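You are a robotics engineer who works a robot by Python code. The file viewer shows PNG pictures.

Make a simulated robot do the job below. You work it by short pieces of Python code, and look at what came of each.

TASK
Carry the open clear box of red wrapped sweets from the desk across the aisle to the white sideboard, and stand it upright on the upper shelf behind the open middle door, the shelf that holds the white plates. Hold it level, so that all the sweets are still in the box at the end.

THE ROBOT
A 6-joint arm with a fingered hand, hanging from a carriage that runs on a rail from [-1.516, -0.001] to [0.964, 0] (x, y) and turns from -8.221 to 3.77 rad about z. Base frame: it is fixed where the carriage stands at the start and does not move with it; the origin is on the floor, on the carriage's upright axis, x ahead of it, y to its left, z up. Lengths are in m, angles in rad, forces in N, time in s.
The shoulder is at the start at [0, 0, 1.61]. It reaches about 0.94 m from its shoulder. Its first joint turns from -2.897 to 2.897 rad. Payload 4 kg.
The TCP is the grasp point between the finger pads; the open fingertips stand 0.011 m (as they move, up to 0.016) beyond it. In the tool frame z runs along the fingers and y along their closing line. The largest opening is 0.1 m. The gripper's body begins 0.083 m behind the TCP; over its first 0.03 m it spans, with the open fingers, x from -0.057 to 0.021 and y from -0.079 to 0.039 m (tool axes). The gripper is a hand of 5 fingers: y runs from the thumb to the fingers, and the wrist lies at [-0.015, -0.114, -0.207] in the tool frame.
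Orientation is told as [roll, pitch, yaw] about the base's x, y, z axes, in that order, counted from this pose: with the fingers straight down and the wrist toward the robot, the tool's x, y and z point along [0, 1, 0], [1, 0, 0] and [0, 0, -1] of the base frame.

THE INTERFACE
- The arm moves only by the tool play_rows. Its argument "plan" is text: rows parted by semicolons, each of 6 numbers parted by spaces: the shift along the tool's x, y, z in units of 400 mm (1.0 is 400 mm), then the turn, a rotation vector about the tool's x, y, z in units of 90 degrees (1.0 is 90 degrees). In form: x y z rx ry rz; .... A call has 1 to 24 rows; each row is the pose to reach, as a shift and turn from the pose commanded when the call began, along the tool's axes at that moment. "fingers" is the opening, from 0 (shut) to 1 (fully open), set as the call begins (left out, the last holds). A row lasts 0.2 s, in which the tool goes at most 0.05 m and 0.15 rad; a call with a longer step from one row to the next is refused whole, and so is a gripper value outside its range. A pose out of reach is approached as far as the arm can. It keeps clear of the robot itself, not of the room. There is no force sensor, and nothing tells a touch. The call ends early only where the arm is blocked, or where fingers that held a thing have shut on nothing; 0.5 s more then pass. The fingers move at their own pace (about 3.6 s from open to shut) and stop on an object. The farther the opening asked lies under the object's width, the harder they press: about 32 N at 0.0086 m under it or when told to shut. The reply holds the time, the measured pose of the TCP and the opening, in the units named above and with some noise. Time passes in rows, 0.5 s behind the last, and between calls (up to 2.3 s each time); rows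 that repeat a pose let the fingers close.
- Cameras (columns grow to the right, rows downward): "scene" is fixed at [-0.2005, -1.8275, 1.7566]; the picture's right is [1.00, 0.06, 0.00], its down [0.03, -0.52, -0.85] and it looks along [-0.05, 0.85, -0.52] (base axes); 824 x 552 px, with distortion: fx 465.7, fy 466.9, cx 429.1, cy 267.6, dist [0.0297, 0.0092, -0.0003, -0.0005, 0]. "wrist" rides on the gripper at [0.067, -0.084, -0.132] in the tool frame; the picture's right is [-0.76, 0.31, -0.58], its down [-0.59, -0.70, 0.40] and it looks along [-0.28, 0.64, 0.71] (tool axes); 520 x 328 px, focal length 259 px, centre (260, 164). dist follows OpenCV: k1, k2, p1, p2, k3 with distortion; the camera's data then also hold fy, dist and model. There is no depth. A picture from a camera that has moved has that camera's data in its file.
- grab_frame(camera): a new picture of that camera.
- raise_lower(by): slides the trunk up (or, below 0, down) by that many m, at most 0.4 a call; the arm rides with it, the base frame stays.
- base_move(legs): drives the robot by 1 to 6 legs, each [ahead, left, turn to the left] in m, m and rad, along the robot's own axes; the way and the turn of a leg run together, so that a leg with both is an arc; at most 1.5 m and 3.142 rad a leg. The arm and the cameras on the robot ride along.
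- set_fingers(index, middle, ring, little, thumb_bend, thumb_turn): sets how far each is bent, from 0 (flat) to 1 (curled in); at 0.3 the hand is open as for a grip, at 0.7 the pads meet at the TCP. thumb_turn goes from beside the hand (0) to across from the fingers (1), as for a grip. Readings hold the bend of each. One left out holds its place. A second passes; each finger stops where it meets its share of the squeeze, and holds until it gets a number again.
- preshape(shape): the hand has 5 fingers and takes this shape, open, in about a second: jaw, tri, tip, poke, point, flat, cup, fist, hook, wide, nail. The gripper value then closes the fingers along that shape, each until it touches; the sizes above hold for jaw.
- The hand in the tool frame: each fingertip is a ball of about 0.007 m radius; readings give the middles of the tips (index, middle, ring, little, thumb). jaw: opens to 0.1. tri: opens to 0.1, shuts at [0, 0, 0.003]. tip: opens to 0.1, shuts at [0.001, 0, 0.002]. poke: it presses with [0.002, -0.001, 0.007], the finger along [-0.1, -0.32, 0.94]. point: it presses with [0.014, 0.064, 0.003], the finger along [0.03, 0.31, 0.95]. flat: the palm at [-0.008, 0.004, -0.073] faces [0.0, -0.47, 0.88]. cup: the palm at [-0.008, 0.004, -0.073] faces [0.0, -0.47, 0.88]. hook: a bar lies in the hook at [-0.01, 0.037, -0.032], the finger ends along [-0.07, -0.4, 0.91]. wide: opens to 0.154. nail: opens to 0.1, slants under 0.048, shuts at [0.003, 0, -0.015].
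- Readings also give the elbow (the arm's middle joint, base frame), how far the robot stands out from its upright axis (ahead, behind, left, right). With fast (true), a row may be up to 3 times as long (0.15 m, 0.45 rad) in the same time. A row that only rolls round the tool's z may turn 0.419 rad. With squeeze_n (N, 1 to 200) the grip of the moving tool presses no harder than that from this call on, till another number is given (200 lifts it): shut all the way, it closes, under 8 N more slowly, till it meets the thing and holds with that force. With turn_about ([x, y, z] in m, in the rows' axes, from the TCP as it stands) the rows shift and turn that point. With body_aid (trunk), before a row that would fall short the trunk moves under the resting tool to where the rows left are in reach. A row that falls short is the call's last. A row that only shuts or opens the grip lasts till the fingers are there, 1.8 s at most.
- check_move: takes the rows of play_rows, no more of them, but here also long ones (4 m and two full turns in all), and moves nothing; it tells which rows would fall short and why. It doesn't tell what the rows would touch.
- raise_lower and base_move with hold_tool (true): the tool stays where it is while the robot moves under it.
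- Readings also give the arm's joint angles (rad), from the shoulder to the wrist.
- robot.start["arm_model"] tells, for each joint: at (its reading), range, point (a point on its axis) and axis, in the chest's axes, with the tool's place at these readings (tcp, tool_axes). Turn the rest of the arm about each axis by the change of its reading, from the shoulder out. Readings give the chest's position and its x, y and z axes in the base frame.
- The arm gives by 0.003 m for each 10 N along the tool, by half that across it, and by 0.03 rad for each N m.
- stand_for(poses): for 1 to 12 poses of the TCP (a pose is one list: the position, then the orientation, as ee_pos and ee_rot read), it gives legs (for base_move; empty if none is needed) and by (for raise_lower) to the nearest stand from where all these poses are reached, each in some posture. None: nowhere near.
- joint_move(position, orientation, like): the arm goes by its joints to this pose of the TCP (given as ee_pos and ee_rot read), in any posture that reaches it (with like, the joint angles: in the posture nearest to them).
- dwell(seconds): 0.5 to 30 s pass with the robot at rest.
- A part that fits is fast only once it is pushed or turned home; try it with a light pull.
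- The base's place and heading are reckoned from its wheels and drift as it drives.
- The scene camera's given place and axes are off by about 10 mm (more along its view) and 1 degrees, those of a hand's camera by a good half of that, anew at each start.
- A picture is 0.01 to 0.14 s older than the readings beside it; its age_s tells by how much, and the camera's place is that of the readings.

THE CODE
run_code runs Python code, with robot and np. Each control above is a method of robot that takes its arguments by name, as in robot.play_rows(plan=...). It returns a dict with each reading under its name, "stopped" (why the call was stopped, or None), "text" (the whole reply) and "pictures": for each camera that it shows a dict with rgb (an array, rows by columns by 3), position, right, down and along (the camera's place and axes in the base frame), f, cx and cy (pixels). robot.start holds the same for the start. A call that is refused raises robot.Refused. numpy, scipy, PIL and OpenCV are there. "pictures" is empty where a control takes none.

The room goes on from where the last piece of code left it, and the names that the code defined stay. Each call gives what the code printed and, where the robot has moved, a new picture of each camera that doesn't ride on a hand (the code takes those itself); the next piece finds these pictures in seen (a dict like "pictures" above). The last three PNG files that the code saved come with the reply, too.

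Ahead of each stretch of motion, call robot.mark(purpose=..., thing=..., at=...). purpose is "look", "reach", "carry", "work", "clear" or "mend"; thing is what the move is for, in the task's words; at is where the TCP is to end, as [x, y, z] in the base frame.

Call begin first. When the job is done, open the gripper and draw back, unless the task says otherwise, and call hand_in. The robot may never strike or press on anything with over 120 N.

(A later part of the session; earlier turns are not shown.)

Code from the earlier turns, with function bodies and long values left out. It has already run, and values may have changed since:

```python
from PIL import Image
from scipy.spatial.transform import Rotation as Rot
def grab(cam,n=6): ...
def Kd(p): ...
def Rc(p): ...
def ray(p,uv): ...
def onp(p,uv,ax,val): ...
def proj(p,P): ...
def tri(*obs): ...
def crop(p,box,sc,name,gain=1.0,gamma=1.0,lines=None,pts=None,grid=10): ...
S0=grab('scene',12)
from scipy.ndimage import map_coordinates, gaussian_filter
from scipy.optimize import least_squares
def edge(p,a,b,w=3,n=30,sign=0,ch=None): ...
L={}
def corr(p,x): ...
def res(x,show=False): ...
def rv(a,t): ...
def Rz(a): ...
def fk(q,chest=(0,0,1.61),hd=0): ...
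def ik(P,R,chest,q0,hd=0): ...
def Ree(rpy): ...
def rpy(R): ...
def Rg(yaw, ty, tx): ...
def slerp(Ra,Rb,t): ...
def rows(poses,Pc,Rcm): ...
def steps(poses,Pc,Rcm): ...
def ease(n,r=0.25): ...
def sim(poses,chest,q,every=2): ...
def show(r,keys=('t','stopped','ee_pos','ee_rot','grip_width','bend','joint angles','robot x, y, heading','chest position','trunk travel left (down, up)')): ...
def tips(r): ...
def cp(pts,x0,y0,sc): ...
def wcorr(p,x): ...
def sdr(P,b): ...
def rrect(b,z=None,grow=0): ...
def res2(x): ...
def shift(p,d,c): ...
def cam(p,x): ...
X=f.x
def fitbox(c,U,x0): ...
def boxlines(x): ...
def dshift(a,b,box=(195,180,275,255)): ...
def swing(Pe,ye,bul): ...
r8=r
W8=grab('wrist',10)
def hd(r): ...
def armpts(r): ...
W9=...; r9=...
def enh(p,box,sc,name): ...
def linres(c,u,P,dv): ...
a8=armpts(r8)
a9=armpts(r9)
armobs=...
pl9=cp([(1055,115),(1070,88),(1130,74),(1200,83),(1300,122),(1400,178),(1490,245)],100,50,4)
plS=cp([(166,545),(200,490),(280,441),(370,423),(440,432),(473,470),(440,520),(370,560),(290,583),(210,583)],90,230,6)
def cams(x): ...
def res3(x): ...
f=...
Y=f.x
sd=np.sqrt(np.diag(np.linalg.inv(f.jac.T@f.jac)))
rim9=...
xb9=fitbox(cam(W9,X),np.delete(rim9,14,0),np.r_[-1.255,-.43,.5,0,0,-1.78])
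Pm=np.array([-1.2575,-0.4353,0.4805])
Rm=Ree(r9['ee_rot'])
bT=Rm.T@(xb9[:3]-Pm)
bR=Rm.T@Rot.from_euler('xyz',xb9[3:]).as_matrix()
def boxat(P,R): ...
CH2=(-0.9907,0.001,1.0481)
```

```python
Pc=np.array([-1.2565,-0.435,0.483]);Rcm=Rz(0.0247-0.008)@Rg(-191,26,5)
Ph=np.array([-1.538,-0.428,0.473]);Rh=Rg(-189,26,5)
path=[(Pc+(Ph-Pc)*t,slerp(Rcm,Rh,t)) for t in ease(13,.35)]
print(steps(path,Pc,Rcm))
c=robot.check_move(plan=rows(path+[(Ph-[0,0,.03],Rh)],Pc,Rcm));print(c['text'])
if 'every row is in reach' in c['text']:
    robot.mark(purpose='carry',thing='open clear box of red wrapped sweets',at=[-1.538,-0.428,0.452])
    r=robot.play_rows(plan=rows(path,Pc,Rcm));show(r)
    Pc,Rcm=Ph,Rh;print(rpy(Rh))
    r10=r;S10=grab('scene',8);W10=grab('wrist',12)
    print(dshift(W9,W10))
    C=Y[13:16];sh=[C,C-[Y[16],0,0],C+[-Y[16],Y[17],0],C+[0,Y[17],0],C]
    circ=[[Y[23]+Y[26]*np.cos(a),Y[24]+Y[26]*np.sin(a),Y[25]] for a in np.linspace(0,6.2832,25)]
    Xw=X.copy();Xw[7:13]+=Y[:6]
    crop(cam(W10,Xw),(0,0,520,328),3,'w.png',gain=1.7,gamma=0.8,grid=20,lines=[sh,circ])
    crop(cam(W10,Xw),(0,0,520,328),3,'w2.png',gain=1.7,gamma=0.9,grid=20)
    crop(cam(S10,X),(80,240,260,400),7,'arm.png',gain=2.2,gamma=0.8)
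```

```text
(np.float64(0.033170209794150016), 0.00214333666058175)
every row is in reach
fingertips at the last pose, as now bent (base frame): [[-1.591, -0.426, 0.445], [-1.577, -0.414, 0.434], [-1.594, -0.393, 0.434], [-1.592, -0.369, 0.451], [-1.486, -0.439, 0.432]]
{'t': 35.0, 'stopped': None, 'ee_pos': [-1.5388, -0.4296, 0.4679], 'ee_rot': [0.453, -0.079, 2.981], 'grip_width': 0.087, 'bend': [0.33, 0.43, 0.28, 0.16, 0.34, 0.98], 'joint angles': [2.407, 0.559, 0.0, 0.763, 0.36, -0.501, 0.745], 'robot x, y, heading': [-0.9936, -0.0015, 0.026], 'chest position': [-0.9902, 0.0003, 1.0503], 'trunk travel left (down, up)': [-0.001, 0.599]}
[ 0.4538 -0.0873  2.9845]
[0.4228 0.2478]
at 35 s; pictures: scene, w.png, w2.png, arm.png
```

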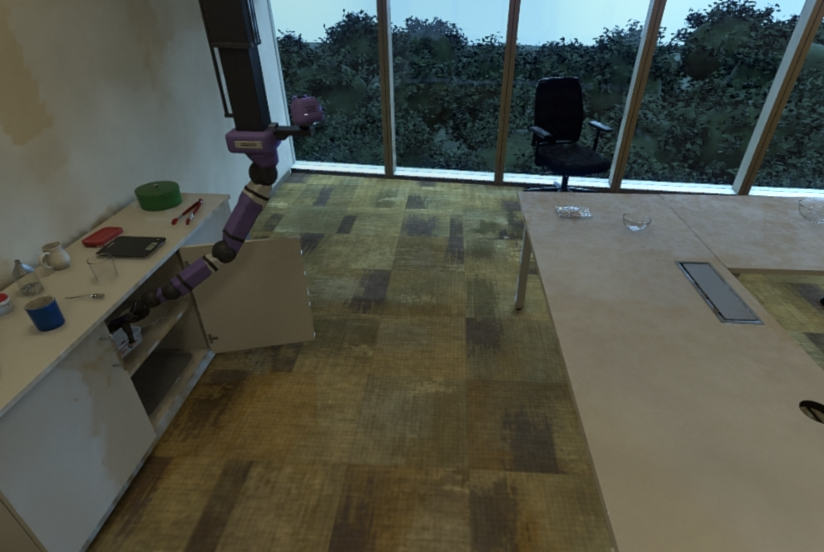

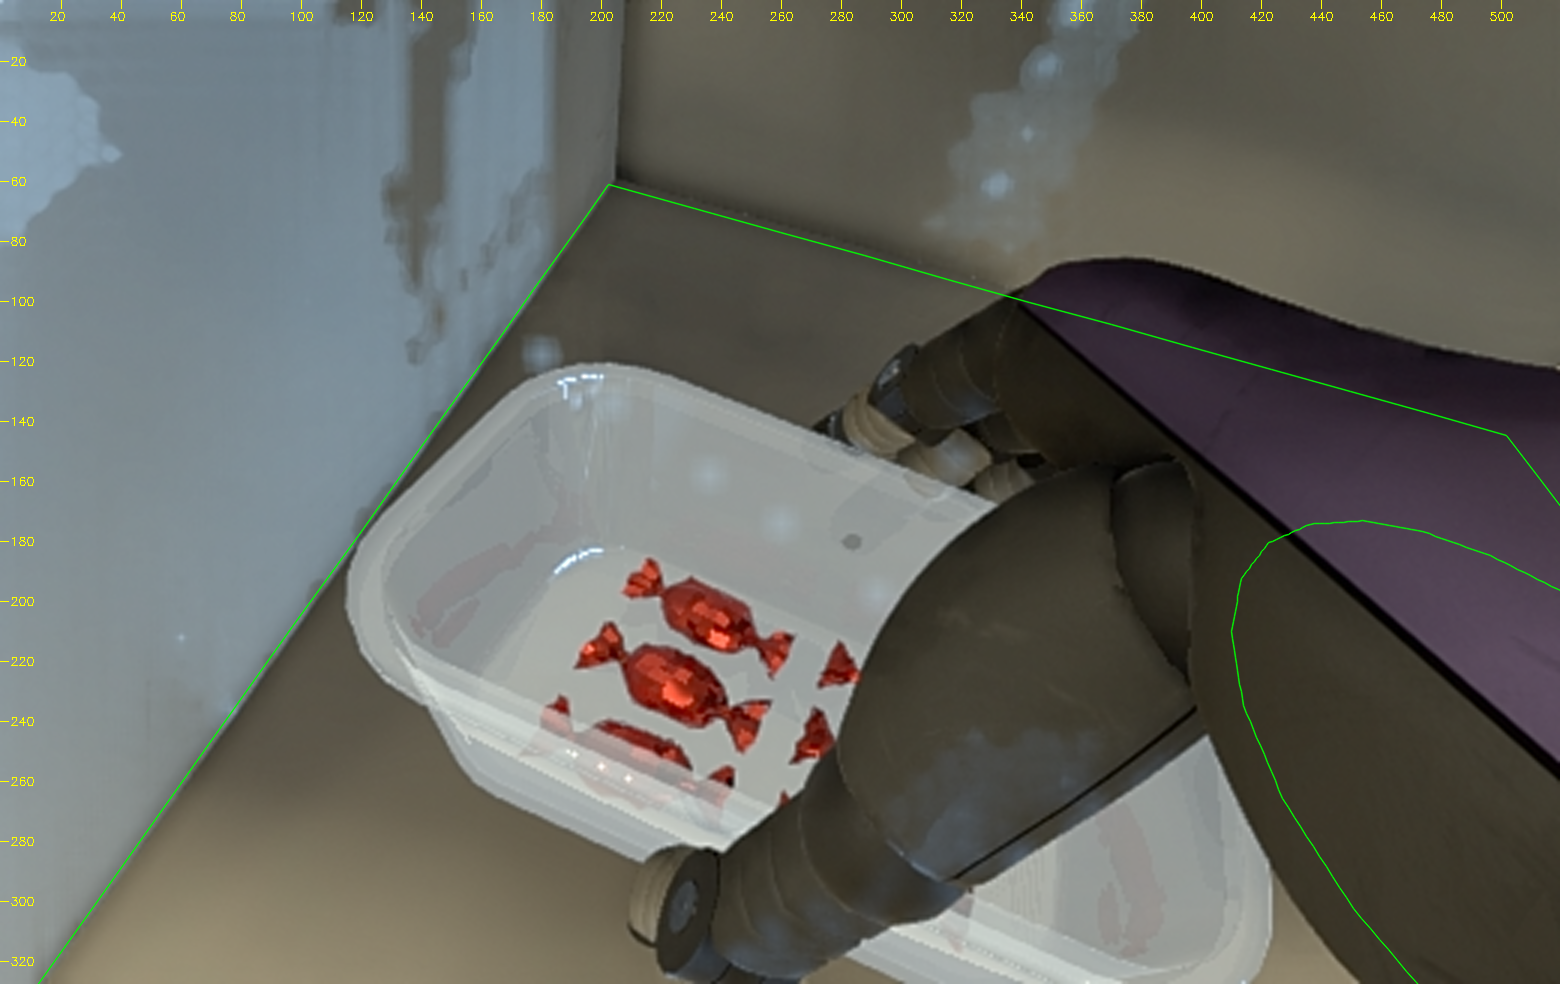

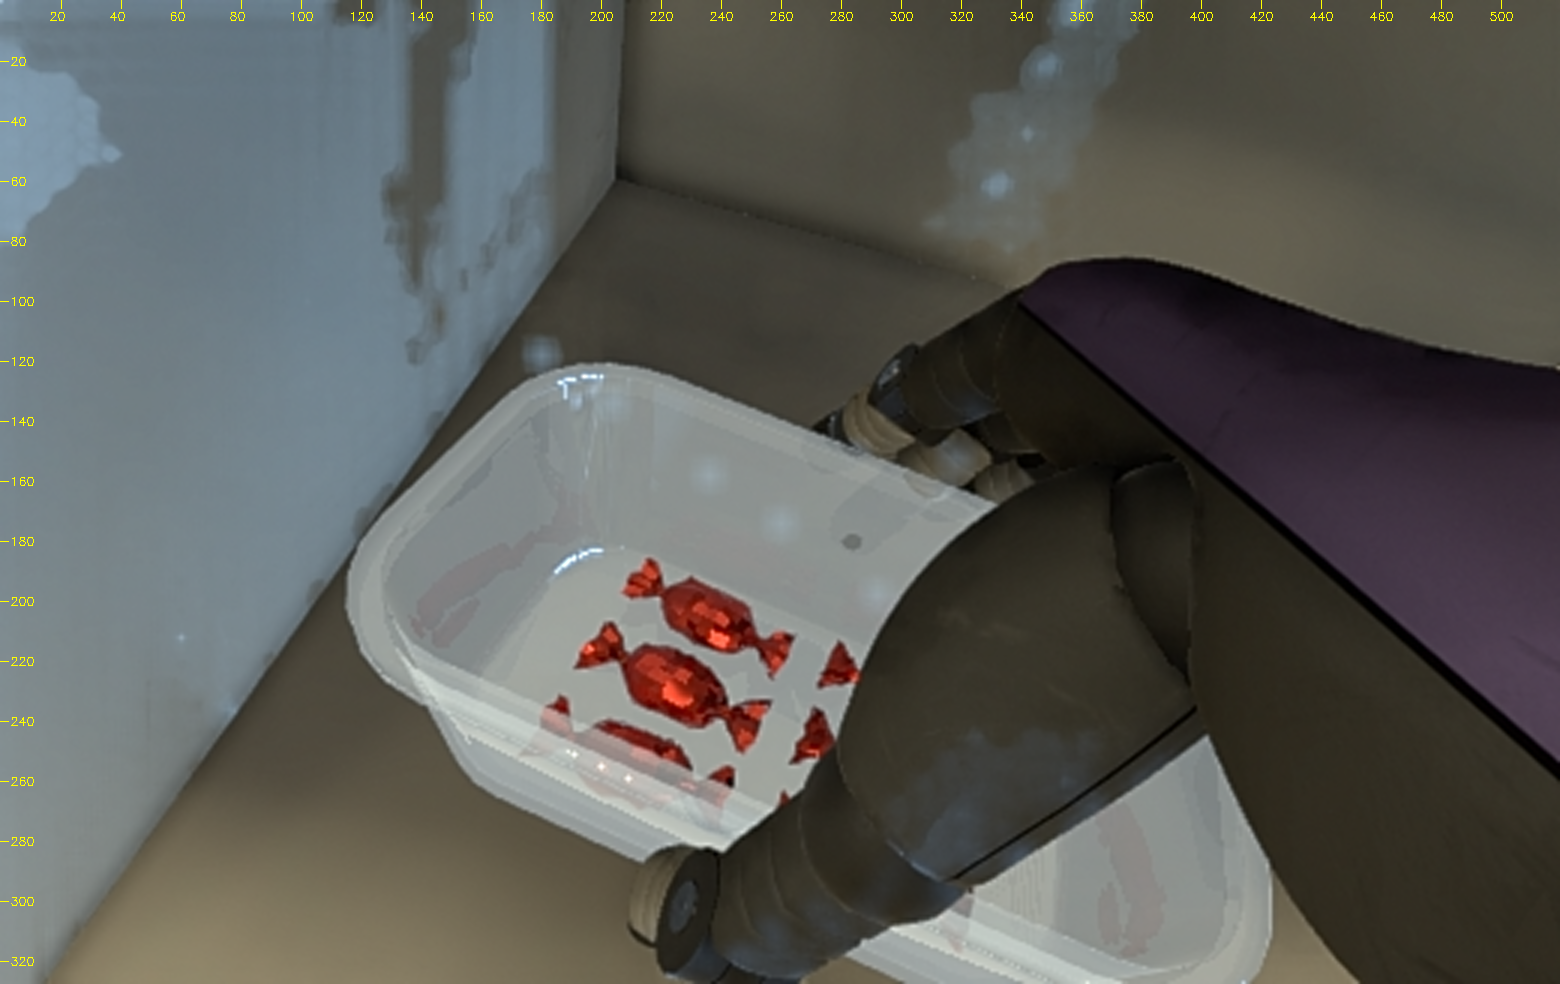

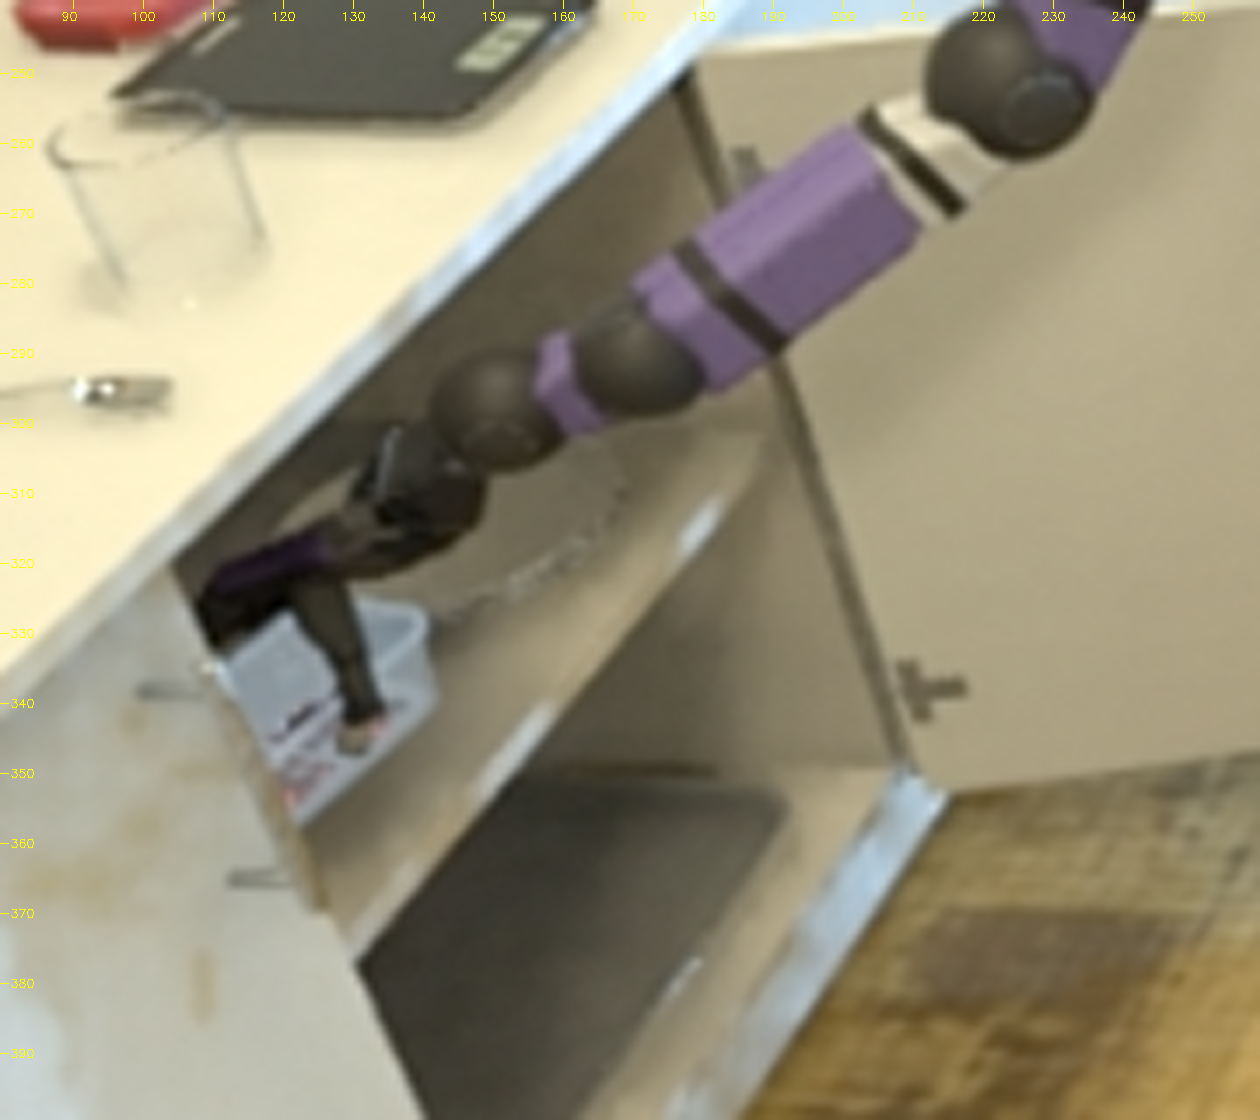

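```python
print(tri((cam(W10,X),(205.5,59.5)),(cam(W9,X),(237.5,16))),tri((cam(W10,Xw),(205.5,59.5)),(cam(W9,Xw),(237.5,16))))
def res4(x):
    Xv=X.copy();Xv[7:13]+=x[:6];c=cam(W10,Xv);c=corr(c,x[27:33])
    yaw,xs_,yl,zs,dep=x[12:17];ex,ey,ez=Rz(yaw).T;C=np.array([xs_,yl,zs])
    r=list(proj(c,C-ex*dep)[0]-(205.5,59.5))+[linres(c,(15,327),C,ex),linres(c,(100,207),C,ex),linres(c,(324,92),C-ex*dep,ey)]
    return np.r_[res3(x[:27]),r,x[27:30]/.002,x[30:33]/.001]
f=least_squares(res4,np.r_[Y,np.zeros(6)],x_scale=.01);Y2=f.x
sd=np.sqrt(np.diag(np.linalg.inv(f.jac.T@f.jac)))
print(Y2[:12],Y2[27:]);print({k:(round(v,4),round(e,4)) for k,v,e in zip('yaw xs yl zs dep wid xt zt zt2 xd yd px py pz pr'.split(),Y2[12:].tolist(),sd[12:].tolist())})
Xw=X.copy();Xw[7:13]+=Y2[:6]
xb10=fitbox(cam(W10,Xw),np.delete(rim9,14,0),np.r_[-1.53,-.43,.49,0,0,-1.75])
```

```text
(array([-1.8382, -0.5539,  0.4009]), [np.float64(0.00038846593426900884), np.float64(0.0003884659342689721)]) (array([-1.8383, -0.5546,  0.4029]), [np.float64(5.039232158718925e-05), np.float64(5.0392321587126396e-05)])
[-0.0034 -0.0011  0.0014 -0.0003 -0.0011  0.0005  0.0004 -0.0016 -0.0006 -0.0068 -0.0007  0.0002] [-0.0006 -0.0005  0.0005  0.0002 -0.0005 -0.0001]
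{'yaw': (-0.002, 0.0032), 'xs': (-1.4434, 0.0026), 'yl': (-0.5523, 0.0019), 'zs': (0.4119, 0.0022), 'dep': (0.378, 0.0039), 'wid': (0.4919, 0.0046), 'xt': (-1.4424, 0.0149), 'zt': (0.7002, 0.0145), 'zt2': (0.6788, 0.0155), 'xd': (-1.4188, 0.0032), 'yd': (-0.5656, 0.0019), 'px': (-1.5729, 0.0051), 'py': (-0.1995, 0.0042), 'pz': (0.4408, 0.0031), 'pr': (0.0995, 0.0014)}
box [-1.5331 -0.4267  0.4888] [  -1.3692    0.8275 -100.2909] rms 1.22 sd [0.0002 0.0005 0.0002 0.0051 0.0087 0.0084]
at 35 s; pictures: none, as the robot has not moved
```

```python
Pd=Pc-[0,0,0.022]
path=[(Pc+(Pd-Pc)*t,Rcm) for t in (0.2,0.5,0.75,0.9,1.0)]
r=robot.play_rows(plan=rows(path,Pc,Rcm));show(r);print(r['fingertips'])
Pc=Pd
r11=r;S11=grab('scene',8);W11=grab('wrist',12)
print(dshift(W10,W11),W10['position'],W11['position'],W10['along'],W11['along'])
crop(cam(W11,Xw),(0,0,520,328),3,'w2.png',gain=1.7,gamma=0.9,grid=20)
crop(cam(S11,X),(80,240,260,400),7,'arm.png',gain=2.2,gamma=0.8)
```

```text
{'t': 36.3, 'stopped': None, 'ee_pos': [-1.5384, -0.4287, 0.4481], 'ee_rot': [0.456, -0.08, 2.983], 'grip_width': 0.087, 'bend': [0.33, 0.43, 0.28, 0.16, 0.34, 0.98], 'joint angles': [2.41, 0.604, 0.0, 0.609, 0.339, -0.4, 0.785], 'robot x, y, heading': [-0.9936, -0.0015, 0.026], 'chest position': [-0.9902, 0.0004, 1.0503], 'trunk travel left (down, up)': [-0.001, 0.599]}
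[[0.0059, 0.0532, 0.0014], [-0.0111, 0.0418, 0.0034], [-0.0271, 0.0609, -0.0014], [-0.0429, 0.064, -0.0279], [-0.0013, -0.0525, 0.003]]
[0.033 0.025] [-1.4452 -0.4476  0.6086] [-1.4441 -0.4462  0.5882] [-0.7002  0.0532 -0.712 ] [-0.7004  0.0528 -0.7119]
at 36 s; pictures: scene, w2.png, arm.png
```

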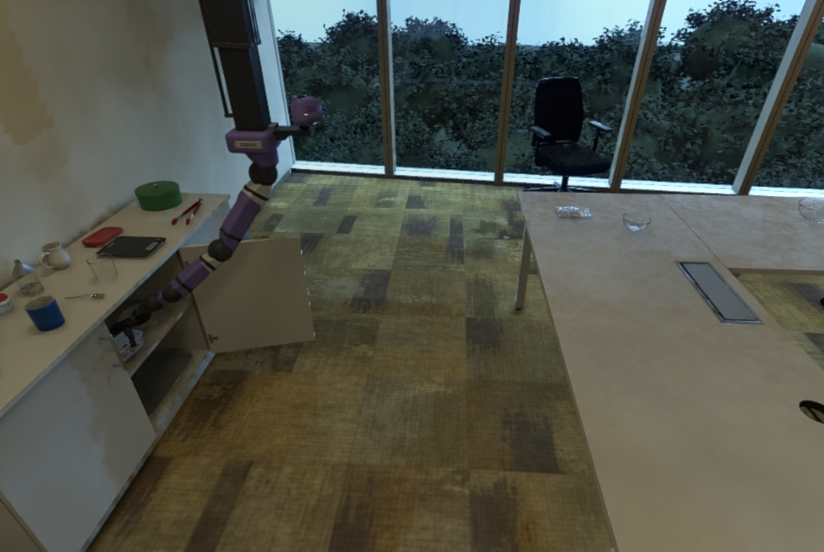

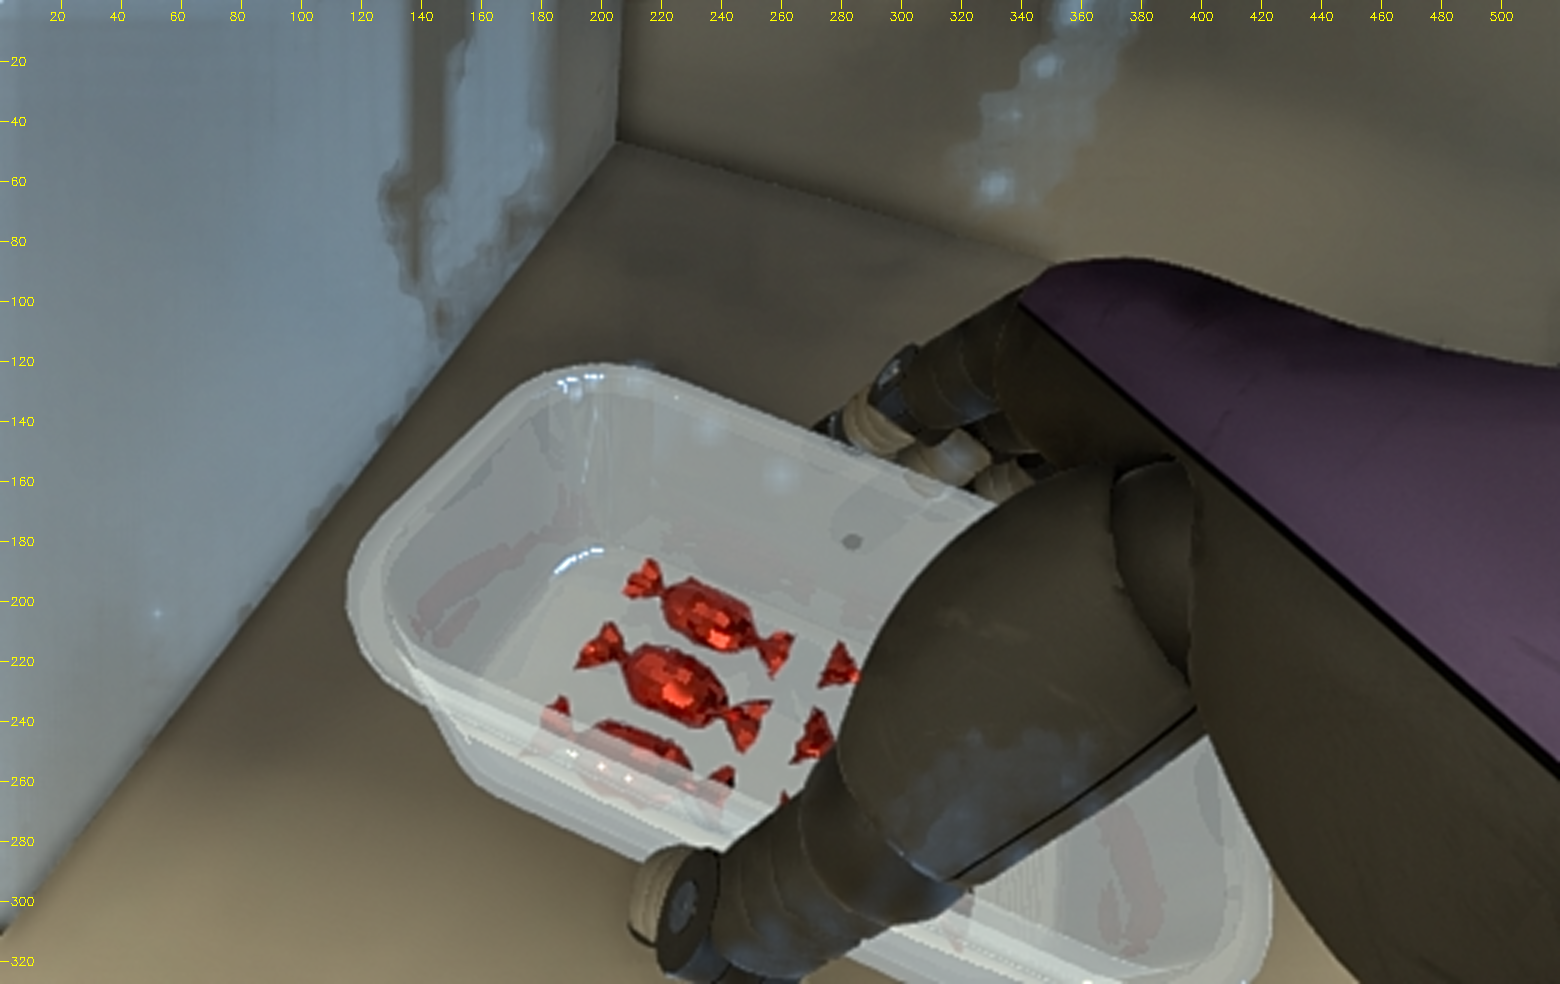

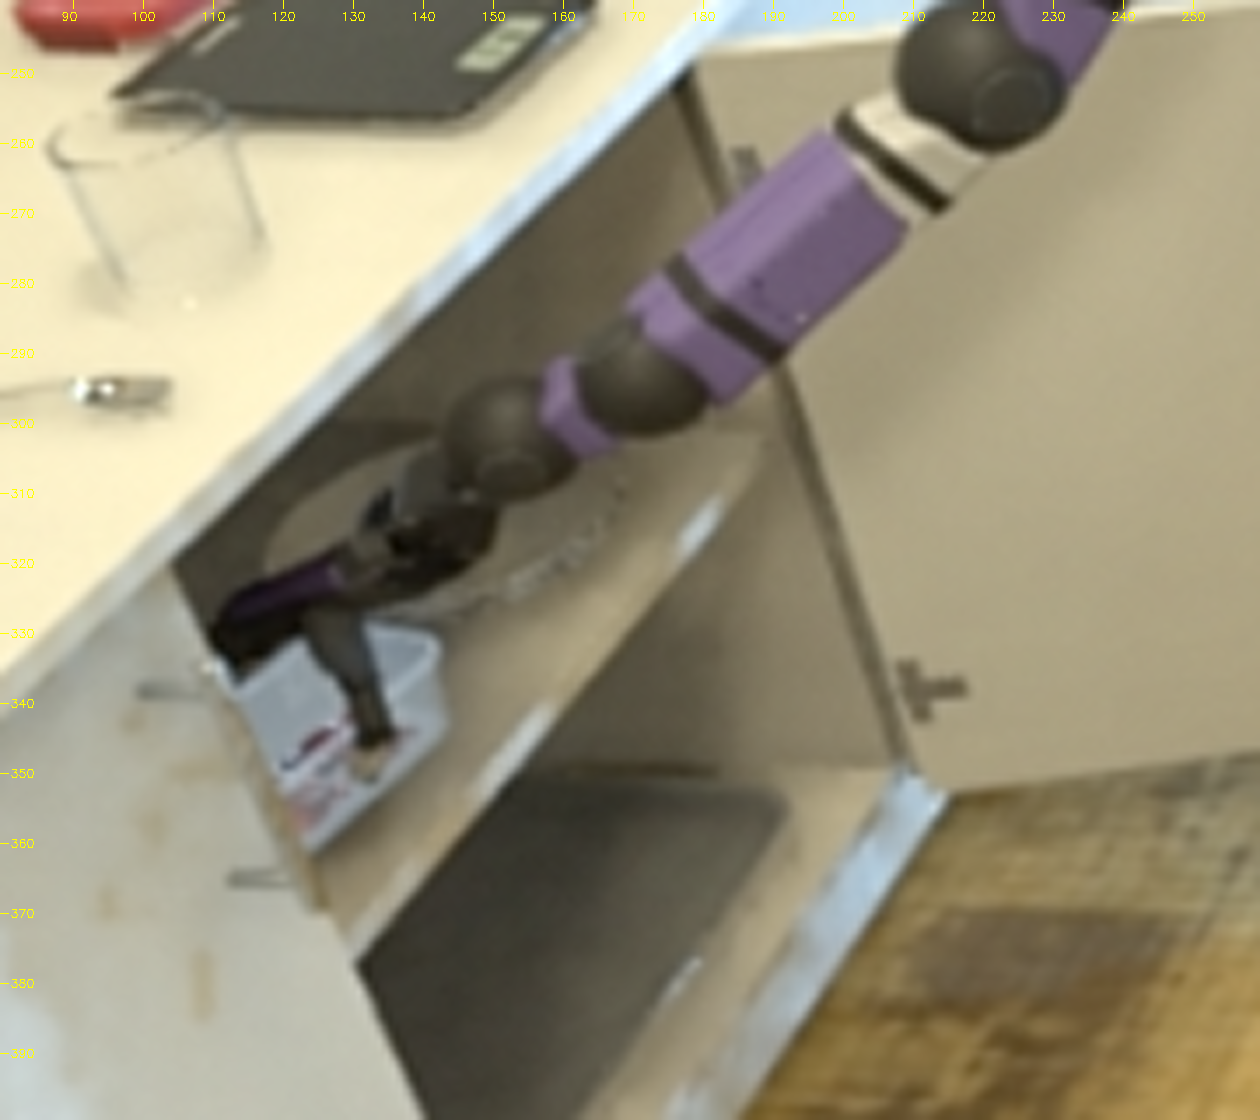

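```python
Pd=Pc-[0,0,0.005]
path=[(Pc+(Pd-Pc)*t,Rcm) for t in (0.5,1.0)]
r=robot.play_rows(plan=rows(path,Pc,Rcm));show(r);print(r['fingertips'])
Pc=Pd
r12=r;S12=grab('scene',8);W12=grab('wrist',12)
print(dshift(W11,W12),W12['position'],W12['along'])
crop(cam(W12,Xw),(0,0,520,328),3,'w2.png',gain=1.7,gamma=0.9,grid=20)
```

```text
{'t': 37.2, 'stopped': None, 'ee_pos': [-1.5375, -0.4289, 0.4424], 'ee_rot': [0.454, -0.08, 2.984], 'grip_width': 0.087, 'bend': [0.33, 0.43, 0.28, 0.16, 0.34, 0.98], 'joint angles': [2.41, 0.618, 0.0, 0.567, 0.335, -0.372, 0.796], 'robot x, y, heading': [-0.9936, -0.0015, 0.026], 'chest position': [-0.9902, 0.0003, 1.0503], 'trunk travel left (down, up)': [-0.001, 0.599]}
[[0.0059, 0.0532, 0.0014], [-0.0111, 0.0418, 0.0034], [-0.0271, 0.0609, -0.0014], [-0.0429, 0.064, -0.0279], [-0.0013, -0.0525, 0.003]]
[0.0291 0.0188] [-1.4427 -0.4459  0.5834] [-0.7009  0.0528 -0.7113]
at 37 s; pictures: scene, w2.png
```

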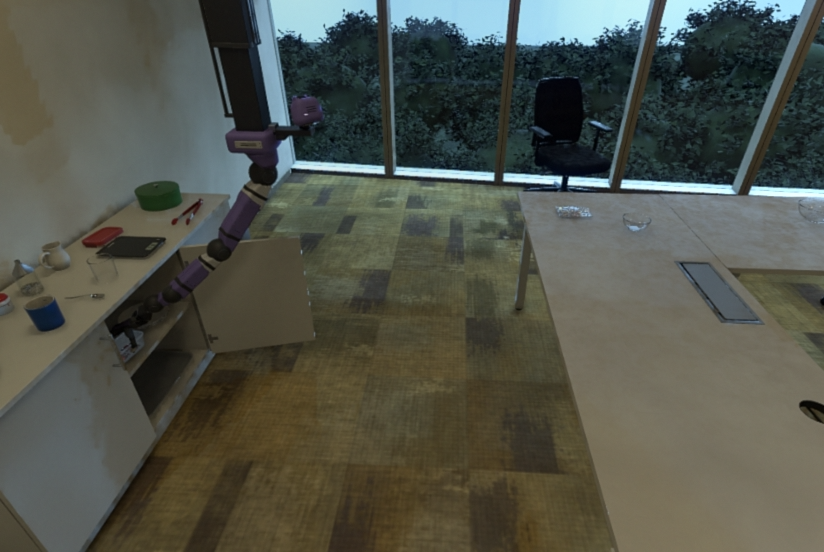

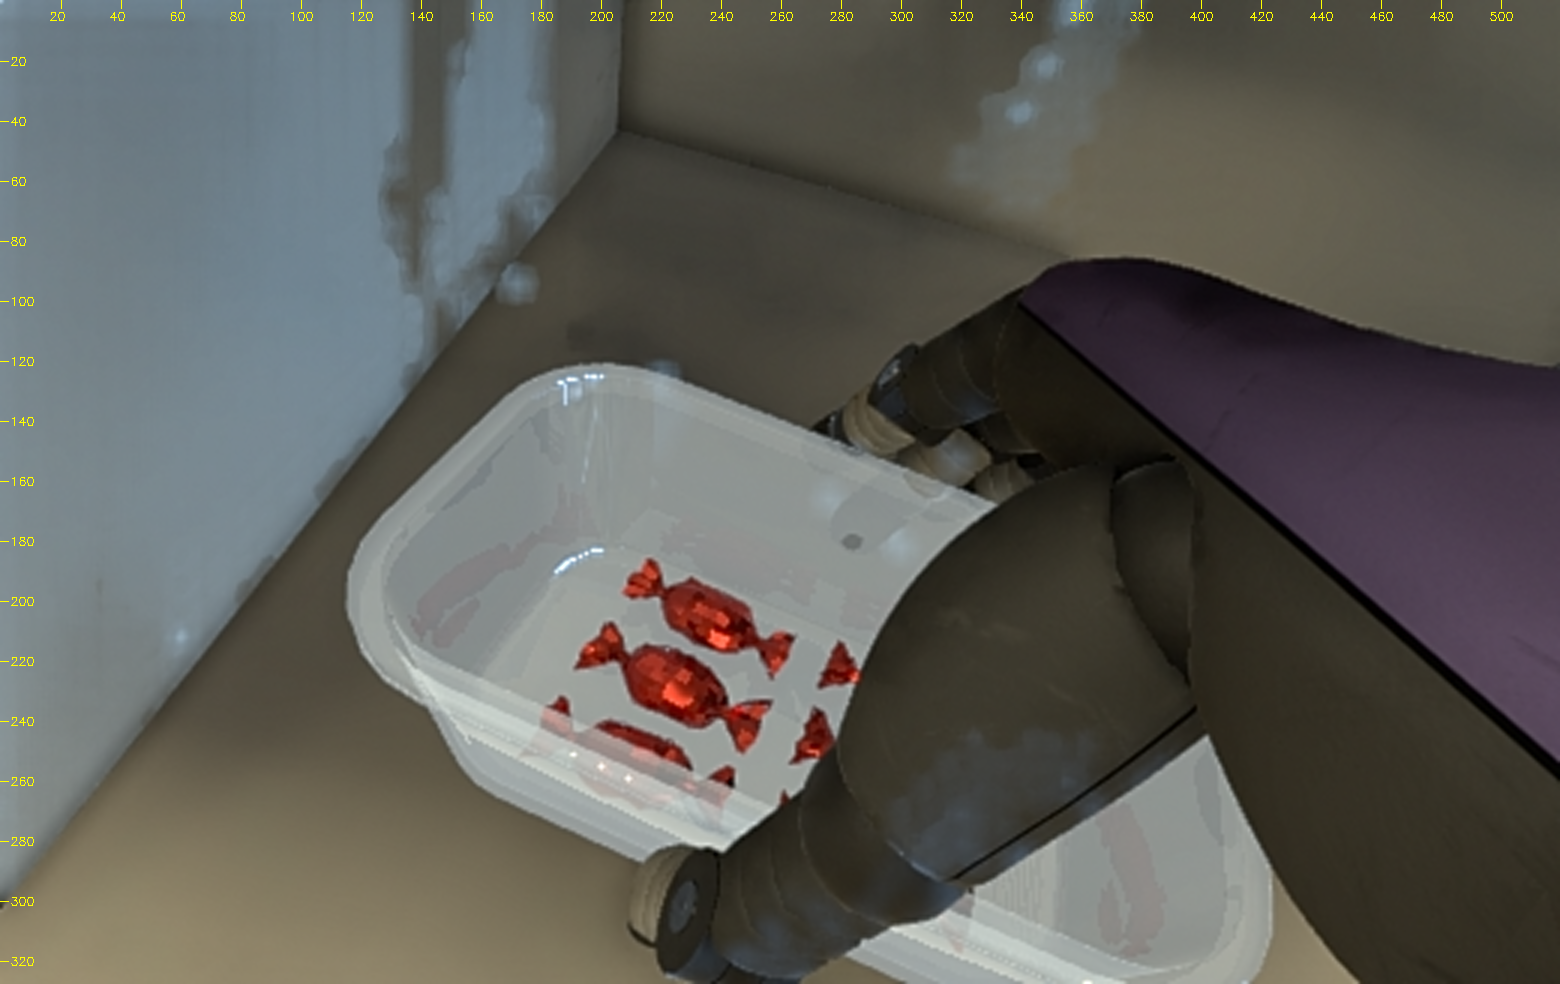

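```python
Pd=Pc-[0,0,0.006]
path=[(Pc+(Pd-Pc)*t,Rcm) for t in (0.5,1.0)]
r=robot.play_rows(plan=rows(path,Pc,Rcm));show(r);print(r['fingertips'])
Pc=Pd
r13=r;S13=grab('scene',8);W13=grab('wrist',12)
print(dshift(W12,W13),W13['position'],W13['along'])
crop(cam(W13,Xw),(0,0,520,328),3,'w2.png',gain=1.7,gamma=0.9,grid=20)
```

```text
{'t': 38.0, 'stopped': None, 'ee_pos': [-1.5386, -0.4308, 0.439], 'ee_rot': [0.458, -0.085, 2.984], 'grip_width': 0.087, 'bend': [0.33, 0.43, 0.28, 0.16, 0.34, 0.98], 'joint angles': [2.409, 0.639, 0.0, 0.513, 0.333, -0.335, 0.806], 'robot x, y, heading': [-0.9936, -0.0015, 0.026], 'chest position': [-0.9903, 0.0002, 1.0504], 'trunk travel left (down, up)': [-0.001, 0.599]}
[[0.0059, 0.0532, 0.0014], [-0.0111, 0.0418, 0.0034], [-0.0271, 0.0609, -0.0014], [-0.0429, 0.064, -0.0279], [-0.0013, -0.0525, 0.003]]
[-0.2372 -0.984 ] [-1.4423 -0.4463  0.5793] [-0.7046  0.0522 -0.7076]
at 38 s; pictures: scene, w2.png
```

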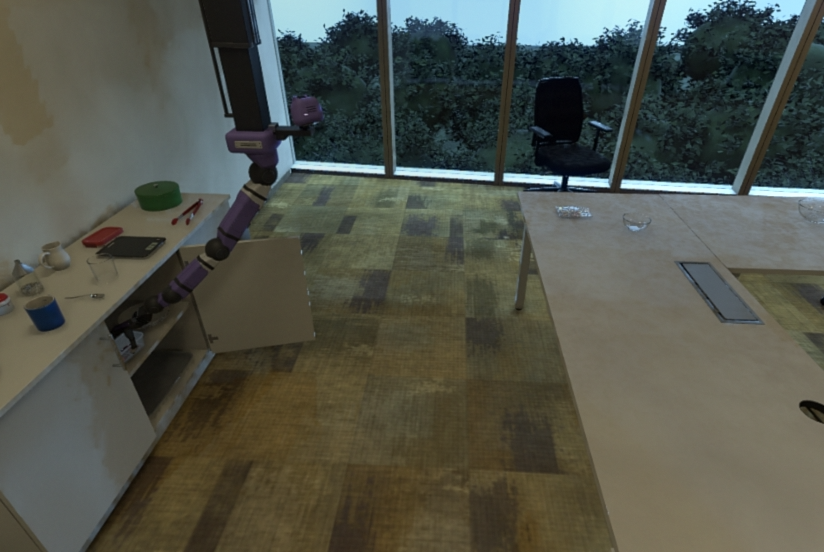

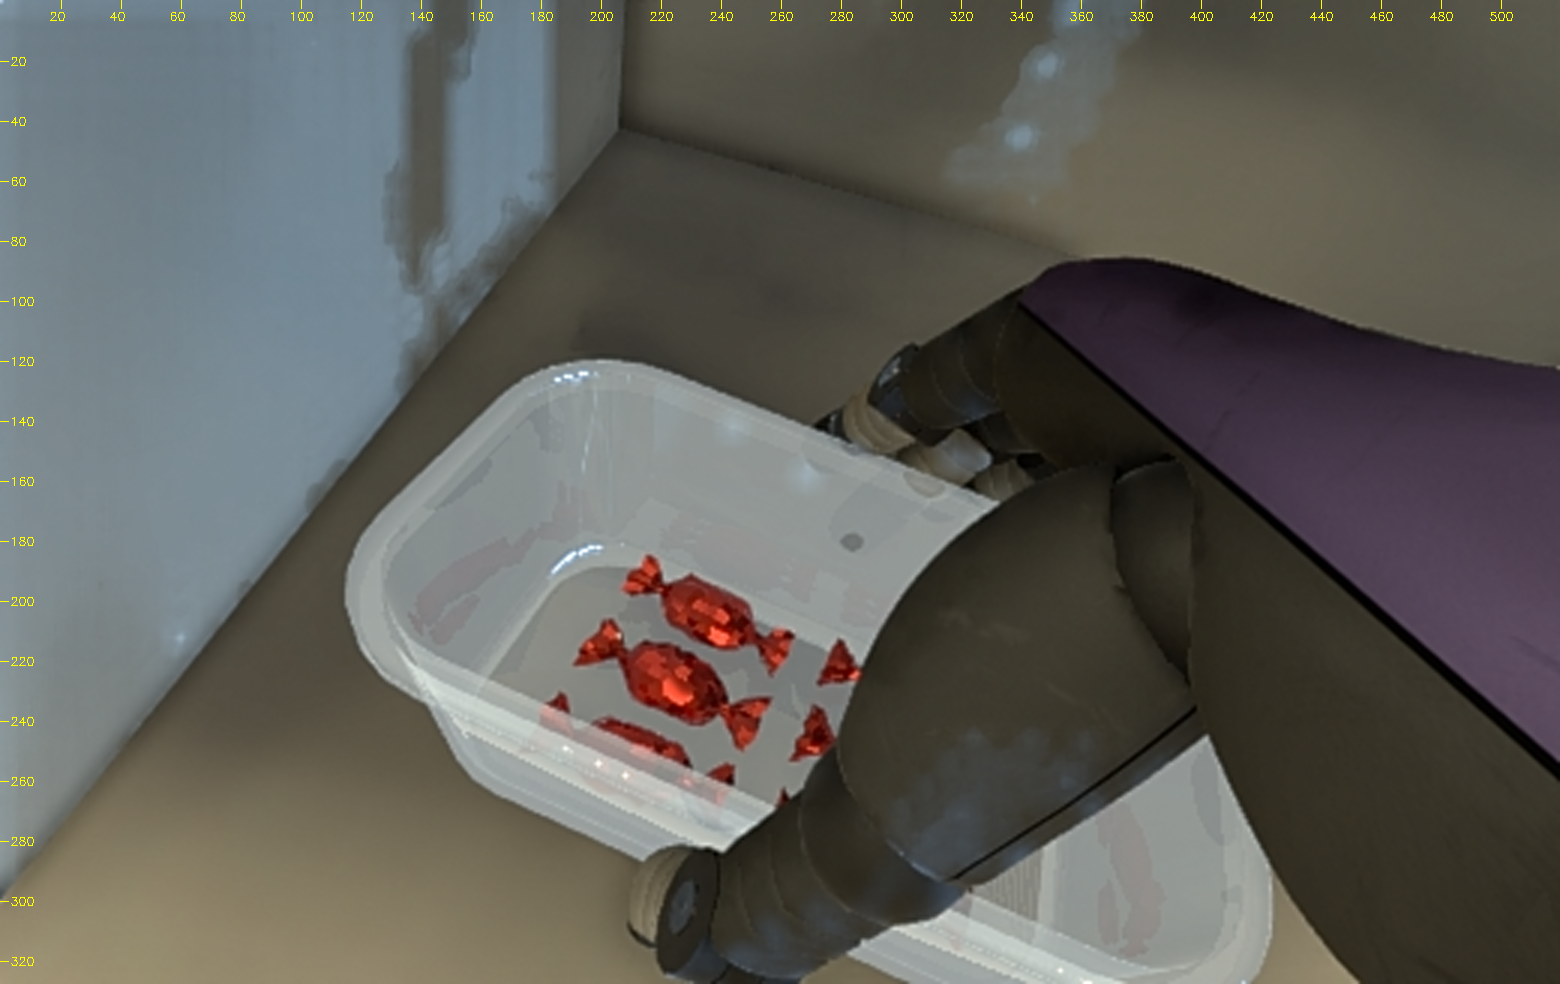

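```python
robot.mark(purpose='clear',thing='open clear box of red wrapped sweets',at=[-1.25,-0.43,0.485])
r=robot.play_rows(plan='0 0 0 0 0 0',fingers=0.87);show(r);print(r['fingertips']);print(tips(r))
r14=r;S14=grab('scene',8);W14=grab('wrist',12)
print(dshift(W13,W14),W14['position'],W14['along'])
crop(cam(W14,Xw),(0,0,520,328),3,'w2.png',gain=1.7,gamma=0.9,grid=20)
crop(cam(S14,X),(80,240,260,400),7,'arm.png',gain=2.2,gamma=0.8)
```

```text
{'t': 39.7, 'stopped': None, 'ee_pos': [-1.5384, -0.4287, 0.4363], 'ee_rot': [0.453, -0.079, 2.982], 'grip_width': 0.134, 'bend': [0.19, 0.2, 0.18, 0.03, 0.05, 1.0], 'joint angles': [2.41, 0.642, 0.0, 0.497, 0.328, -0.33, 0.81], 'robot x, y, heading': [-0.9936, -0.0015, 0.026], 'chest position': [-0.9902, 0.0003, 1.0503], 'trunk travel left (down, up)': [-0.001, 0.599]}
[[0.0055, 0.0726, -0.0109], [-0.0115, 0.0744, -0.007], [-0.0279, 0.0748, -0.0105], [-0.0454, 0.0719, -0.0368], [0.0002, -0.0755, -0.0069]]
[[-1.6089 -0.4175  0.4542]
 [-1.6094 -0.4037  0.4434]
 [-1.6075 -0.3875  0.4394]
 [-1.5991 -0.3613  0.4552]
 [-1.4632 -0.4379  0.4366]]
[ 0.4739 -9.5134] [-1.4436 -0.4461  0.5763] [-0.7002  0.0538 -0.7119]
at 40 s; pictures: scene, w2.png, arm.png
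```

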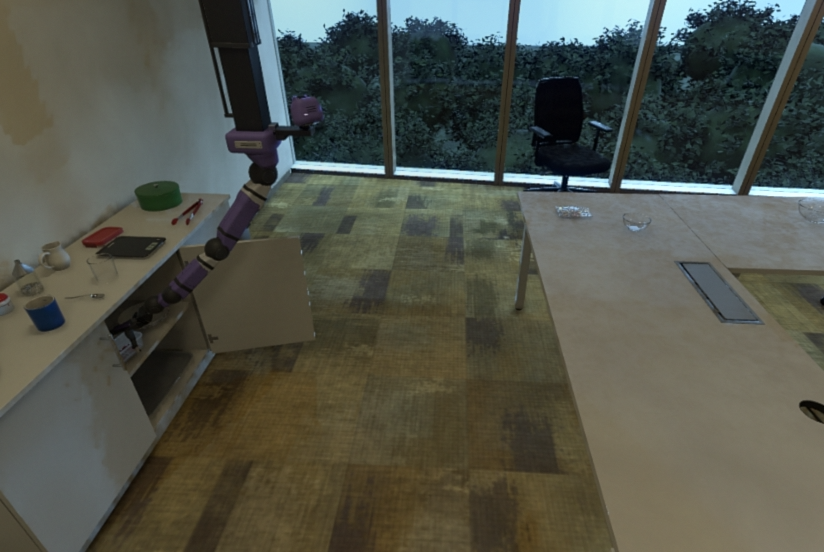

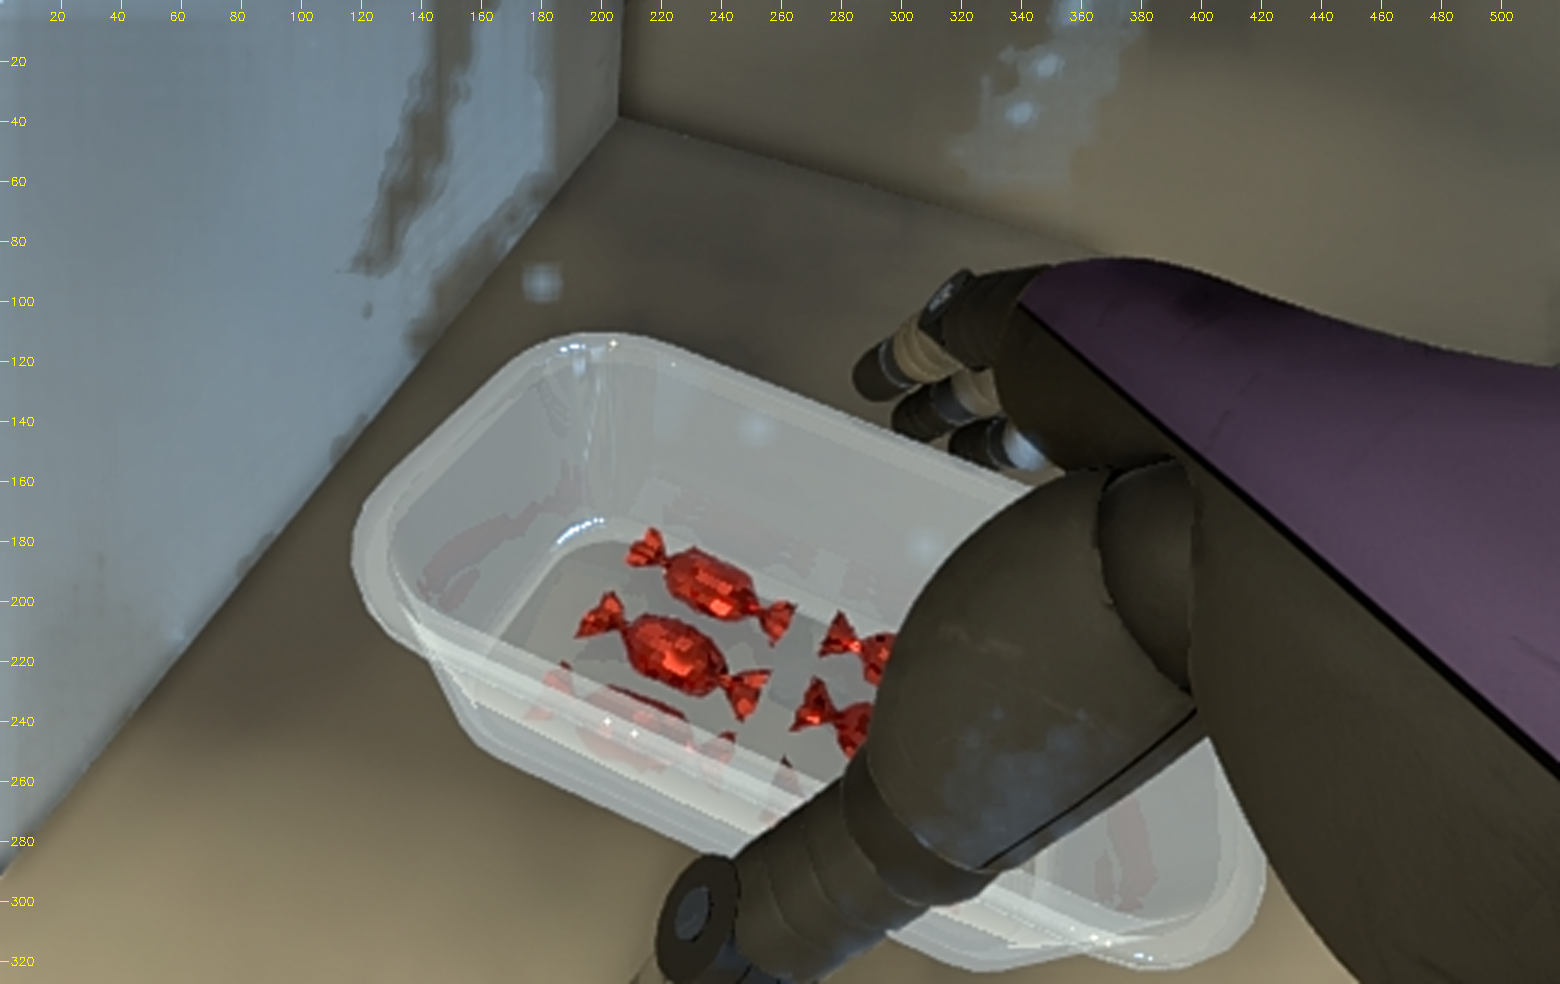

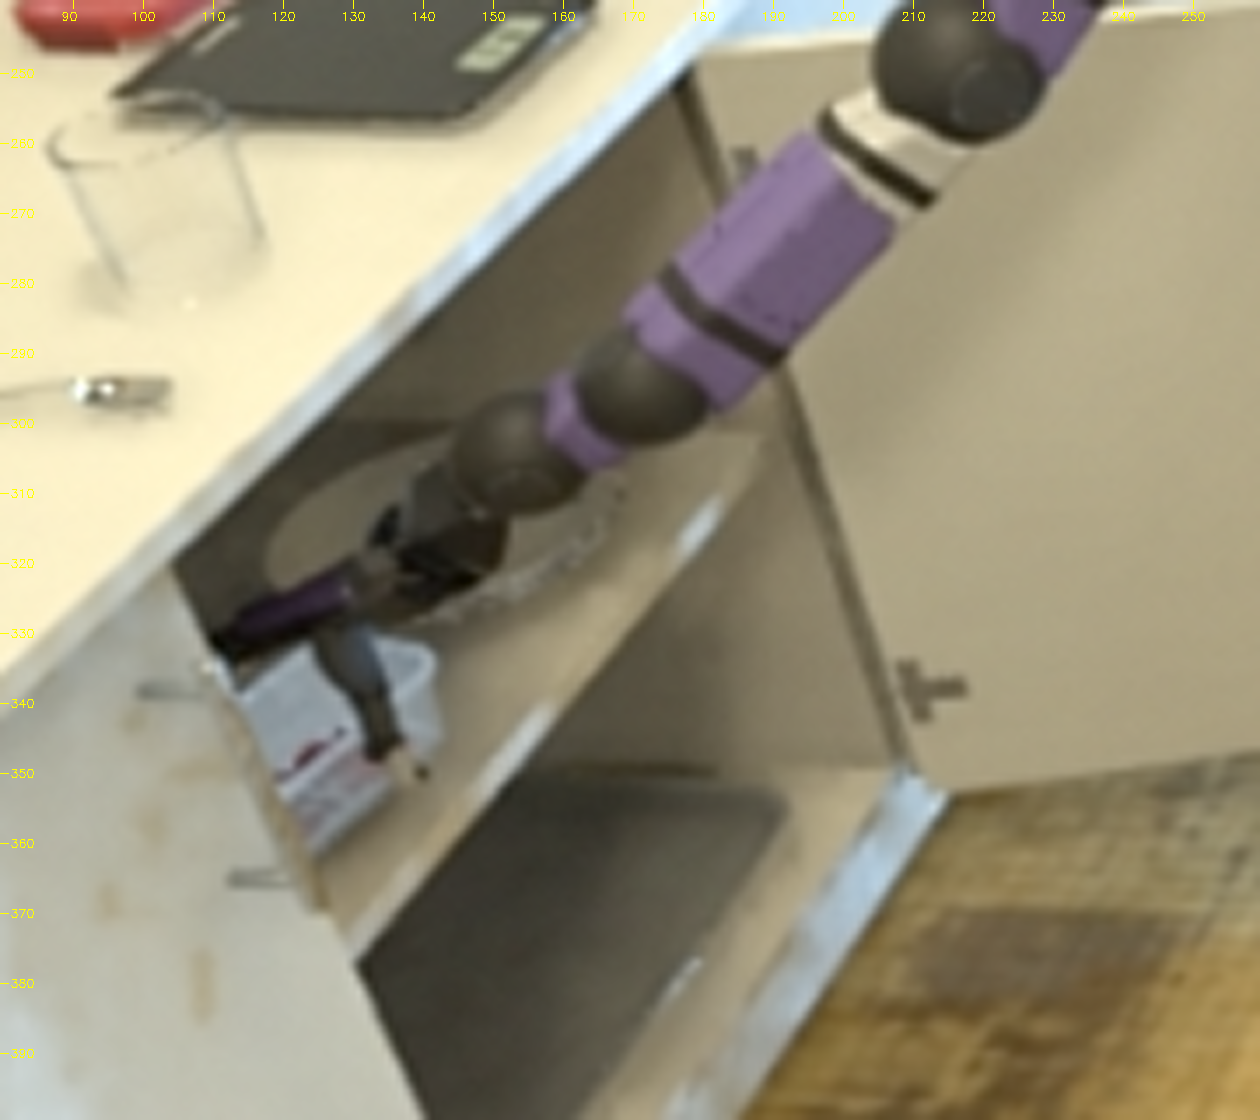

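```python
dx=[0,0.001,0.003,0.008,0.022,0.048,0.085,0.125,0.165,0.205,0.24,0.267,0.283,0.288]
dz=[0.006,0.019,0.033,0.042,0.045]+[0.046]*9
tl=[0.5,1.7,3,4]+[4]*10
path=[(Pc+[a,0,b],Rg(-189,26,5+t)) for a,b,t in zip(dx,dz,tl)]
print(steps(path,Pc,Rcm))
q=sim(path,CH2,r14['joint angles'],3)
c=robot.check_move(plan=rows(path,Pc,Rcm));print(c['text'])
if 'every row is in reach' in c['text']:
    r=robot.play_rows(plan=rows(path,Pc,Rcm));show(r);print(r['elbow'])
    Pc,Rcm=path[-1]
    r15=r;S15=grab('scene',12);W15=grab('wrist',12)
    crop(cam(W15,Xw),(0,0,520,328),3,'w2.png',gain=1.7,gamma=0.9,grid=20)
    crop(cam(S15,X),(80,240,260,400),7,'arm.png',gain=2.2,gamma=0.8)
    a=S0['rgb'];b=S15['rgb'];b=b*np.median(a/(b+1e-3),axis=(0,1))
    Image.fromarray(np.clip(np.abs(a-b)*5,0,255).astype(np.uint8)).resize((1648,1104)).save('diff.png')
```

```text
(np.float64(0.040000000000000036), 0.022689280275926274)
0 [-1.538 -0.428  0.446] [ 2.38  0.6   0.    0.61  0.35 -0.38  0.78] 0.0 0.48 el [-1.17 -0.17  0.76] j5 [-1.324 -0.318  0.64 ] wr [-1.392 -0.346  0.614]
3 [-1.53  -0.428  0.482] [ 2.34  0.5   0.    0.88  0.44 -0.49  0.69] 0.0 0.52 el [-1.14 -0.15  0.74] j5 [-1.302 -0.321  0.655] wr [-1.375 -0.347  0.641]
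6 [-1.453 -0.428  0.486] [ 2.2   0.32  0.    1.17  0.61 -0.6   0.64] 0.0 0.67 el [-1.08 -0.12  0.71] j5 [-1.224 -0.321  0.65 ] wr [-1.298 -0.347  0.645]
9 [-1.333 -0.428  0.486] [ 1.9   0.15  0.    1.4   0.92 -0.65  0.6 ] 0.0 0.54 el [-1.02 -0.09  0.69] j5 [-1.103 -0.323  0.646] wr [-1.178 -0.347  0.645]
12 [-1.255 -0.428  0.486] [ 1.68  0.11  0.    1.46  1.16 -0.66  0.58] 0.0 0.3 el [-1.   -0.08  0.68] j5 [-1.025 -0.324  0.645] wr [-1.1   -0.347  0.645]
13 [-1.25  -0.428  0.486] [ 1.66  0.11  0.    1.46  1.18 -0.66  0.58] 0.0 0.29 el [-1.   -0.08  0.68] j5 [-1.02  -0.324  0.645] wr [-1.095 -0.347  0.645]
every row is in reach
fingertips at the last pose, as now bent (base frame): [[-1.319, -0.419, 0.507], [-1.32, -0.405, 0.496], [-1.319, -0.388, 0.493], [-1.309, -0.362, 0.508], [-1.174, -0.438, 0.478]]
{'t': 43.0, 'stopped': None, 'ee_pos': [-1.2487, -0.43, 0.4847], 'ee_rot': [0.46, -0.151, 2.984], 'grip_width': 0.1336, 'bend': [0.19, 0.2, 0.18, 0.08, 0.01, 1.0], 'joint angles': [1.688, 0.101, 0.0, 1.461, 1.164, -0.661, 0.599], 'robot x, y, heading': [-0.9936, -0.0015, 0.026], 'chest position': [-0.9903, 0.0002, 1.0503], 'trunk travel left (down, up)': [-0.001, 0.599]}
[-0.9943, -0.0756, 0.685]
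at 43 s; pictures: scene, w2.png, arm.png, diff.png
```

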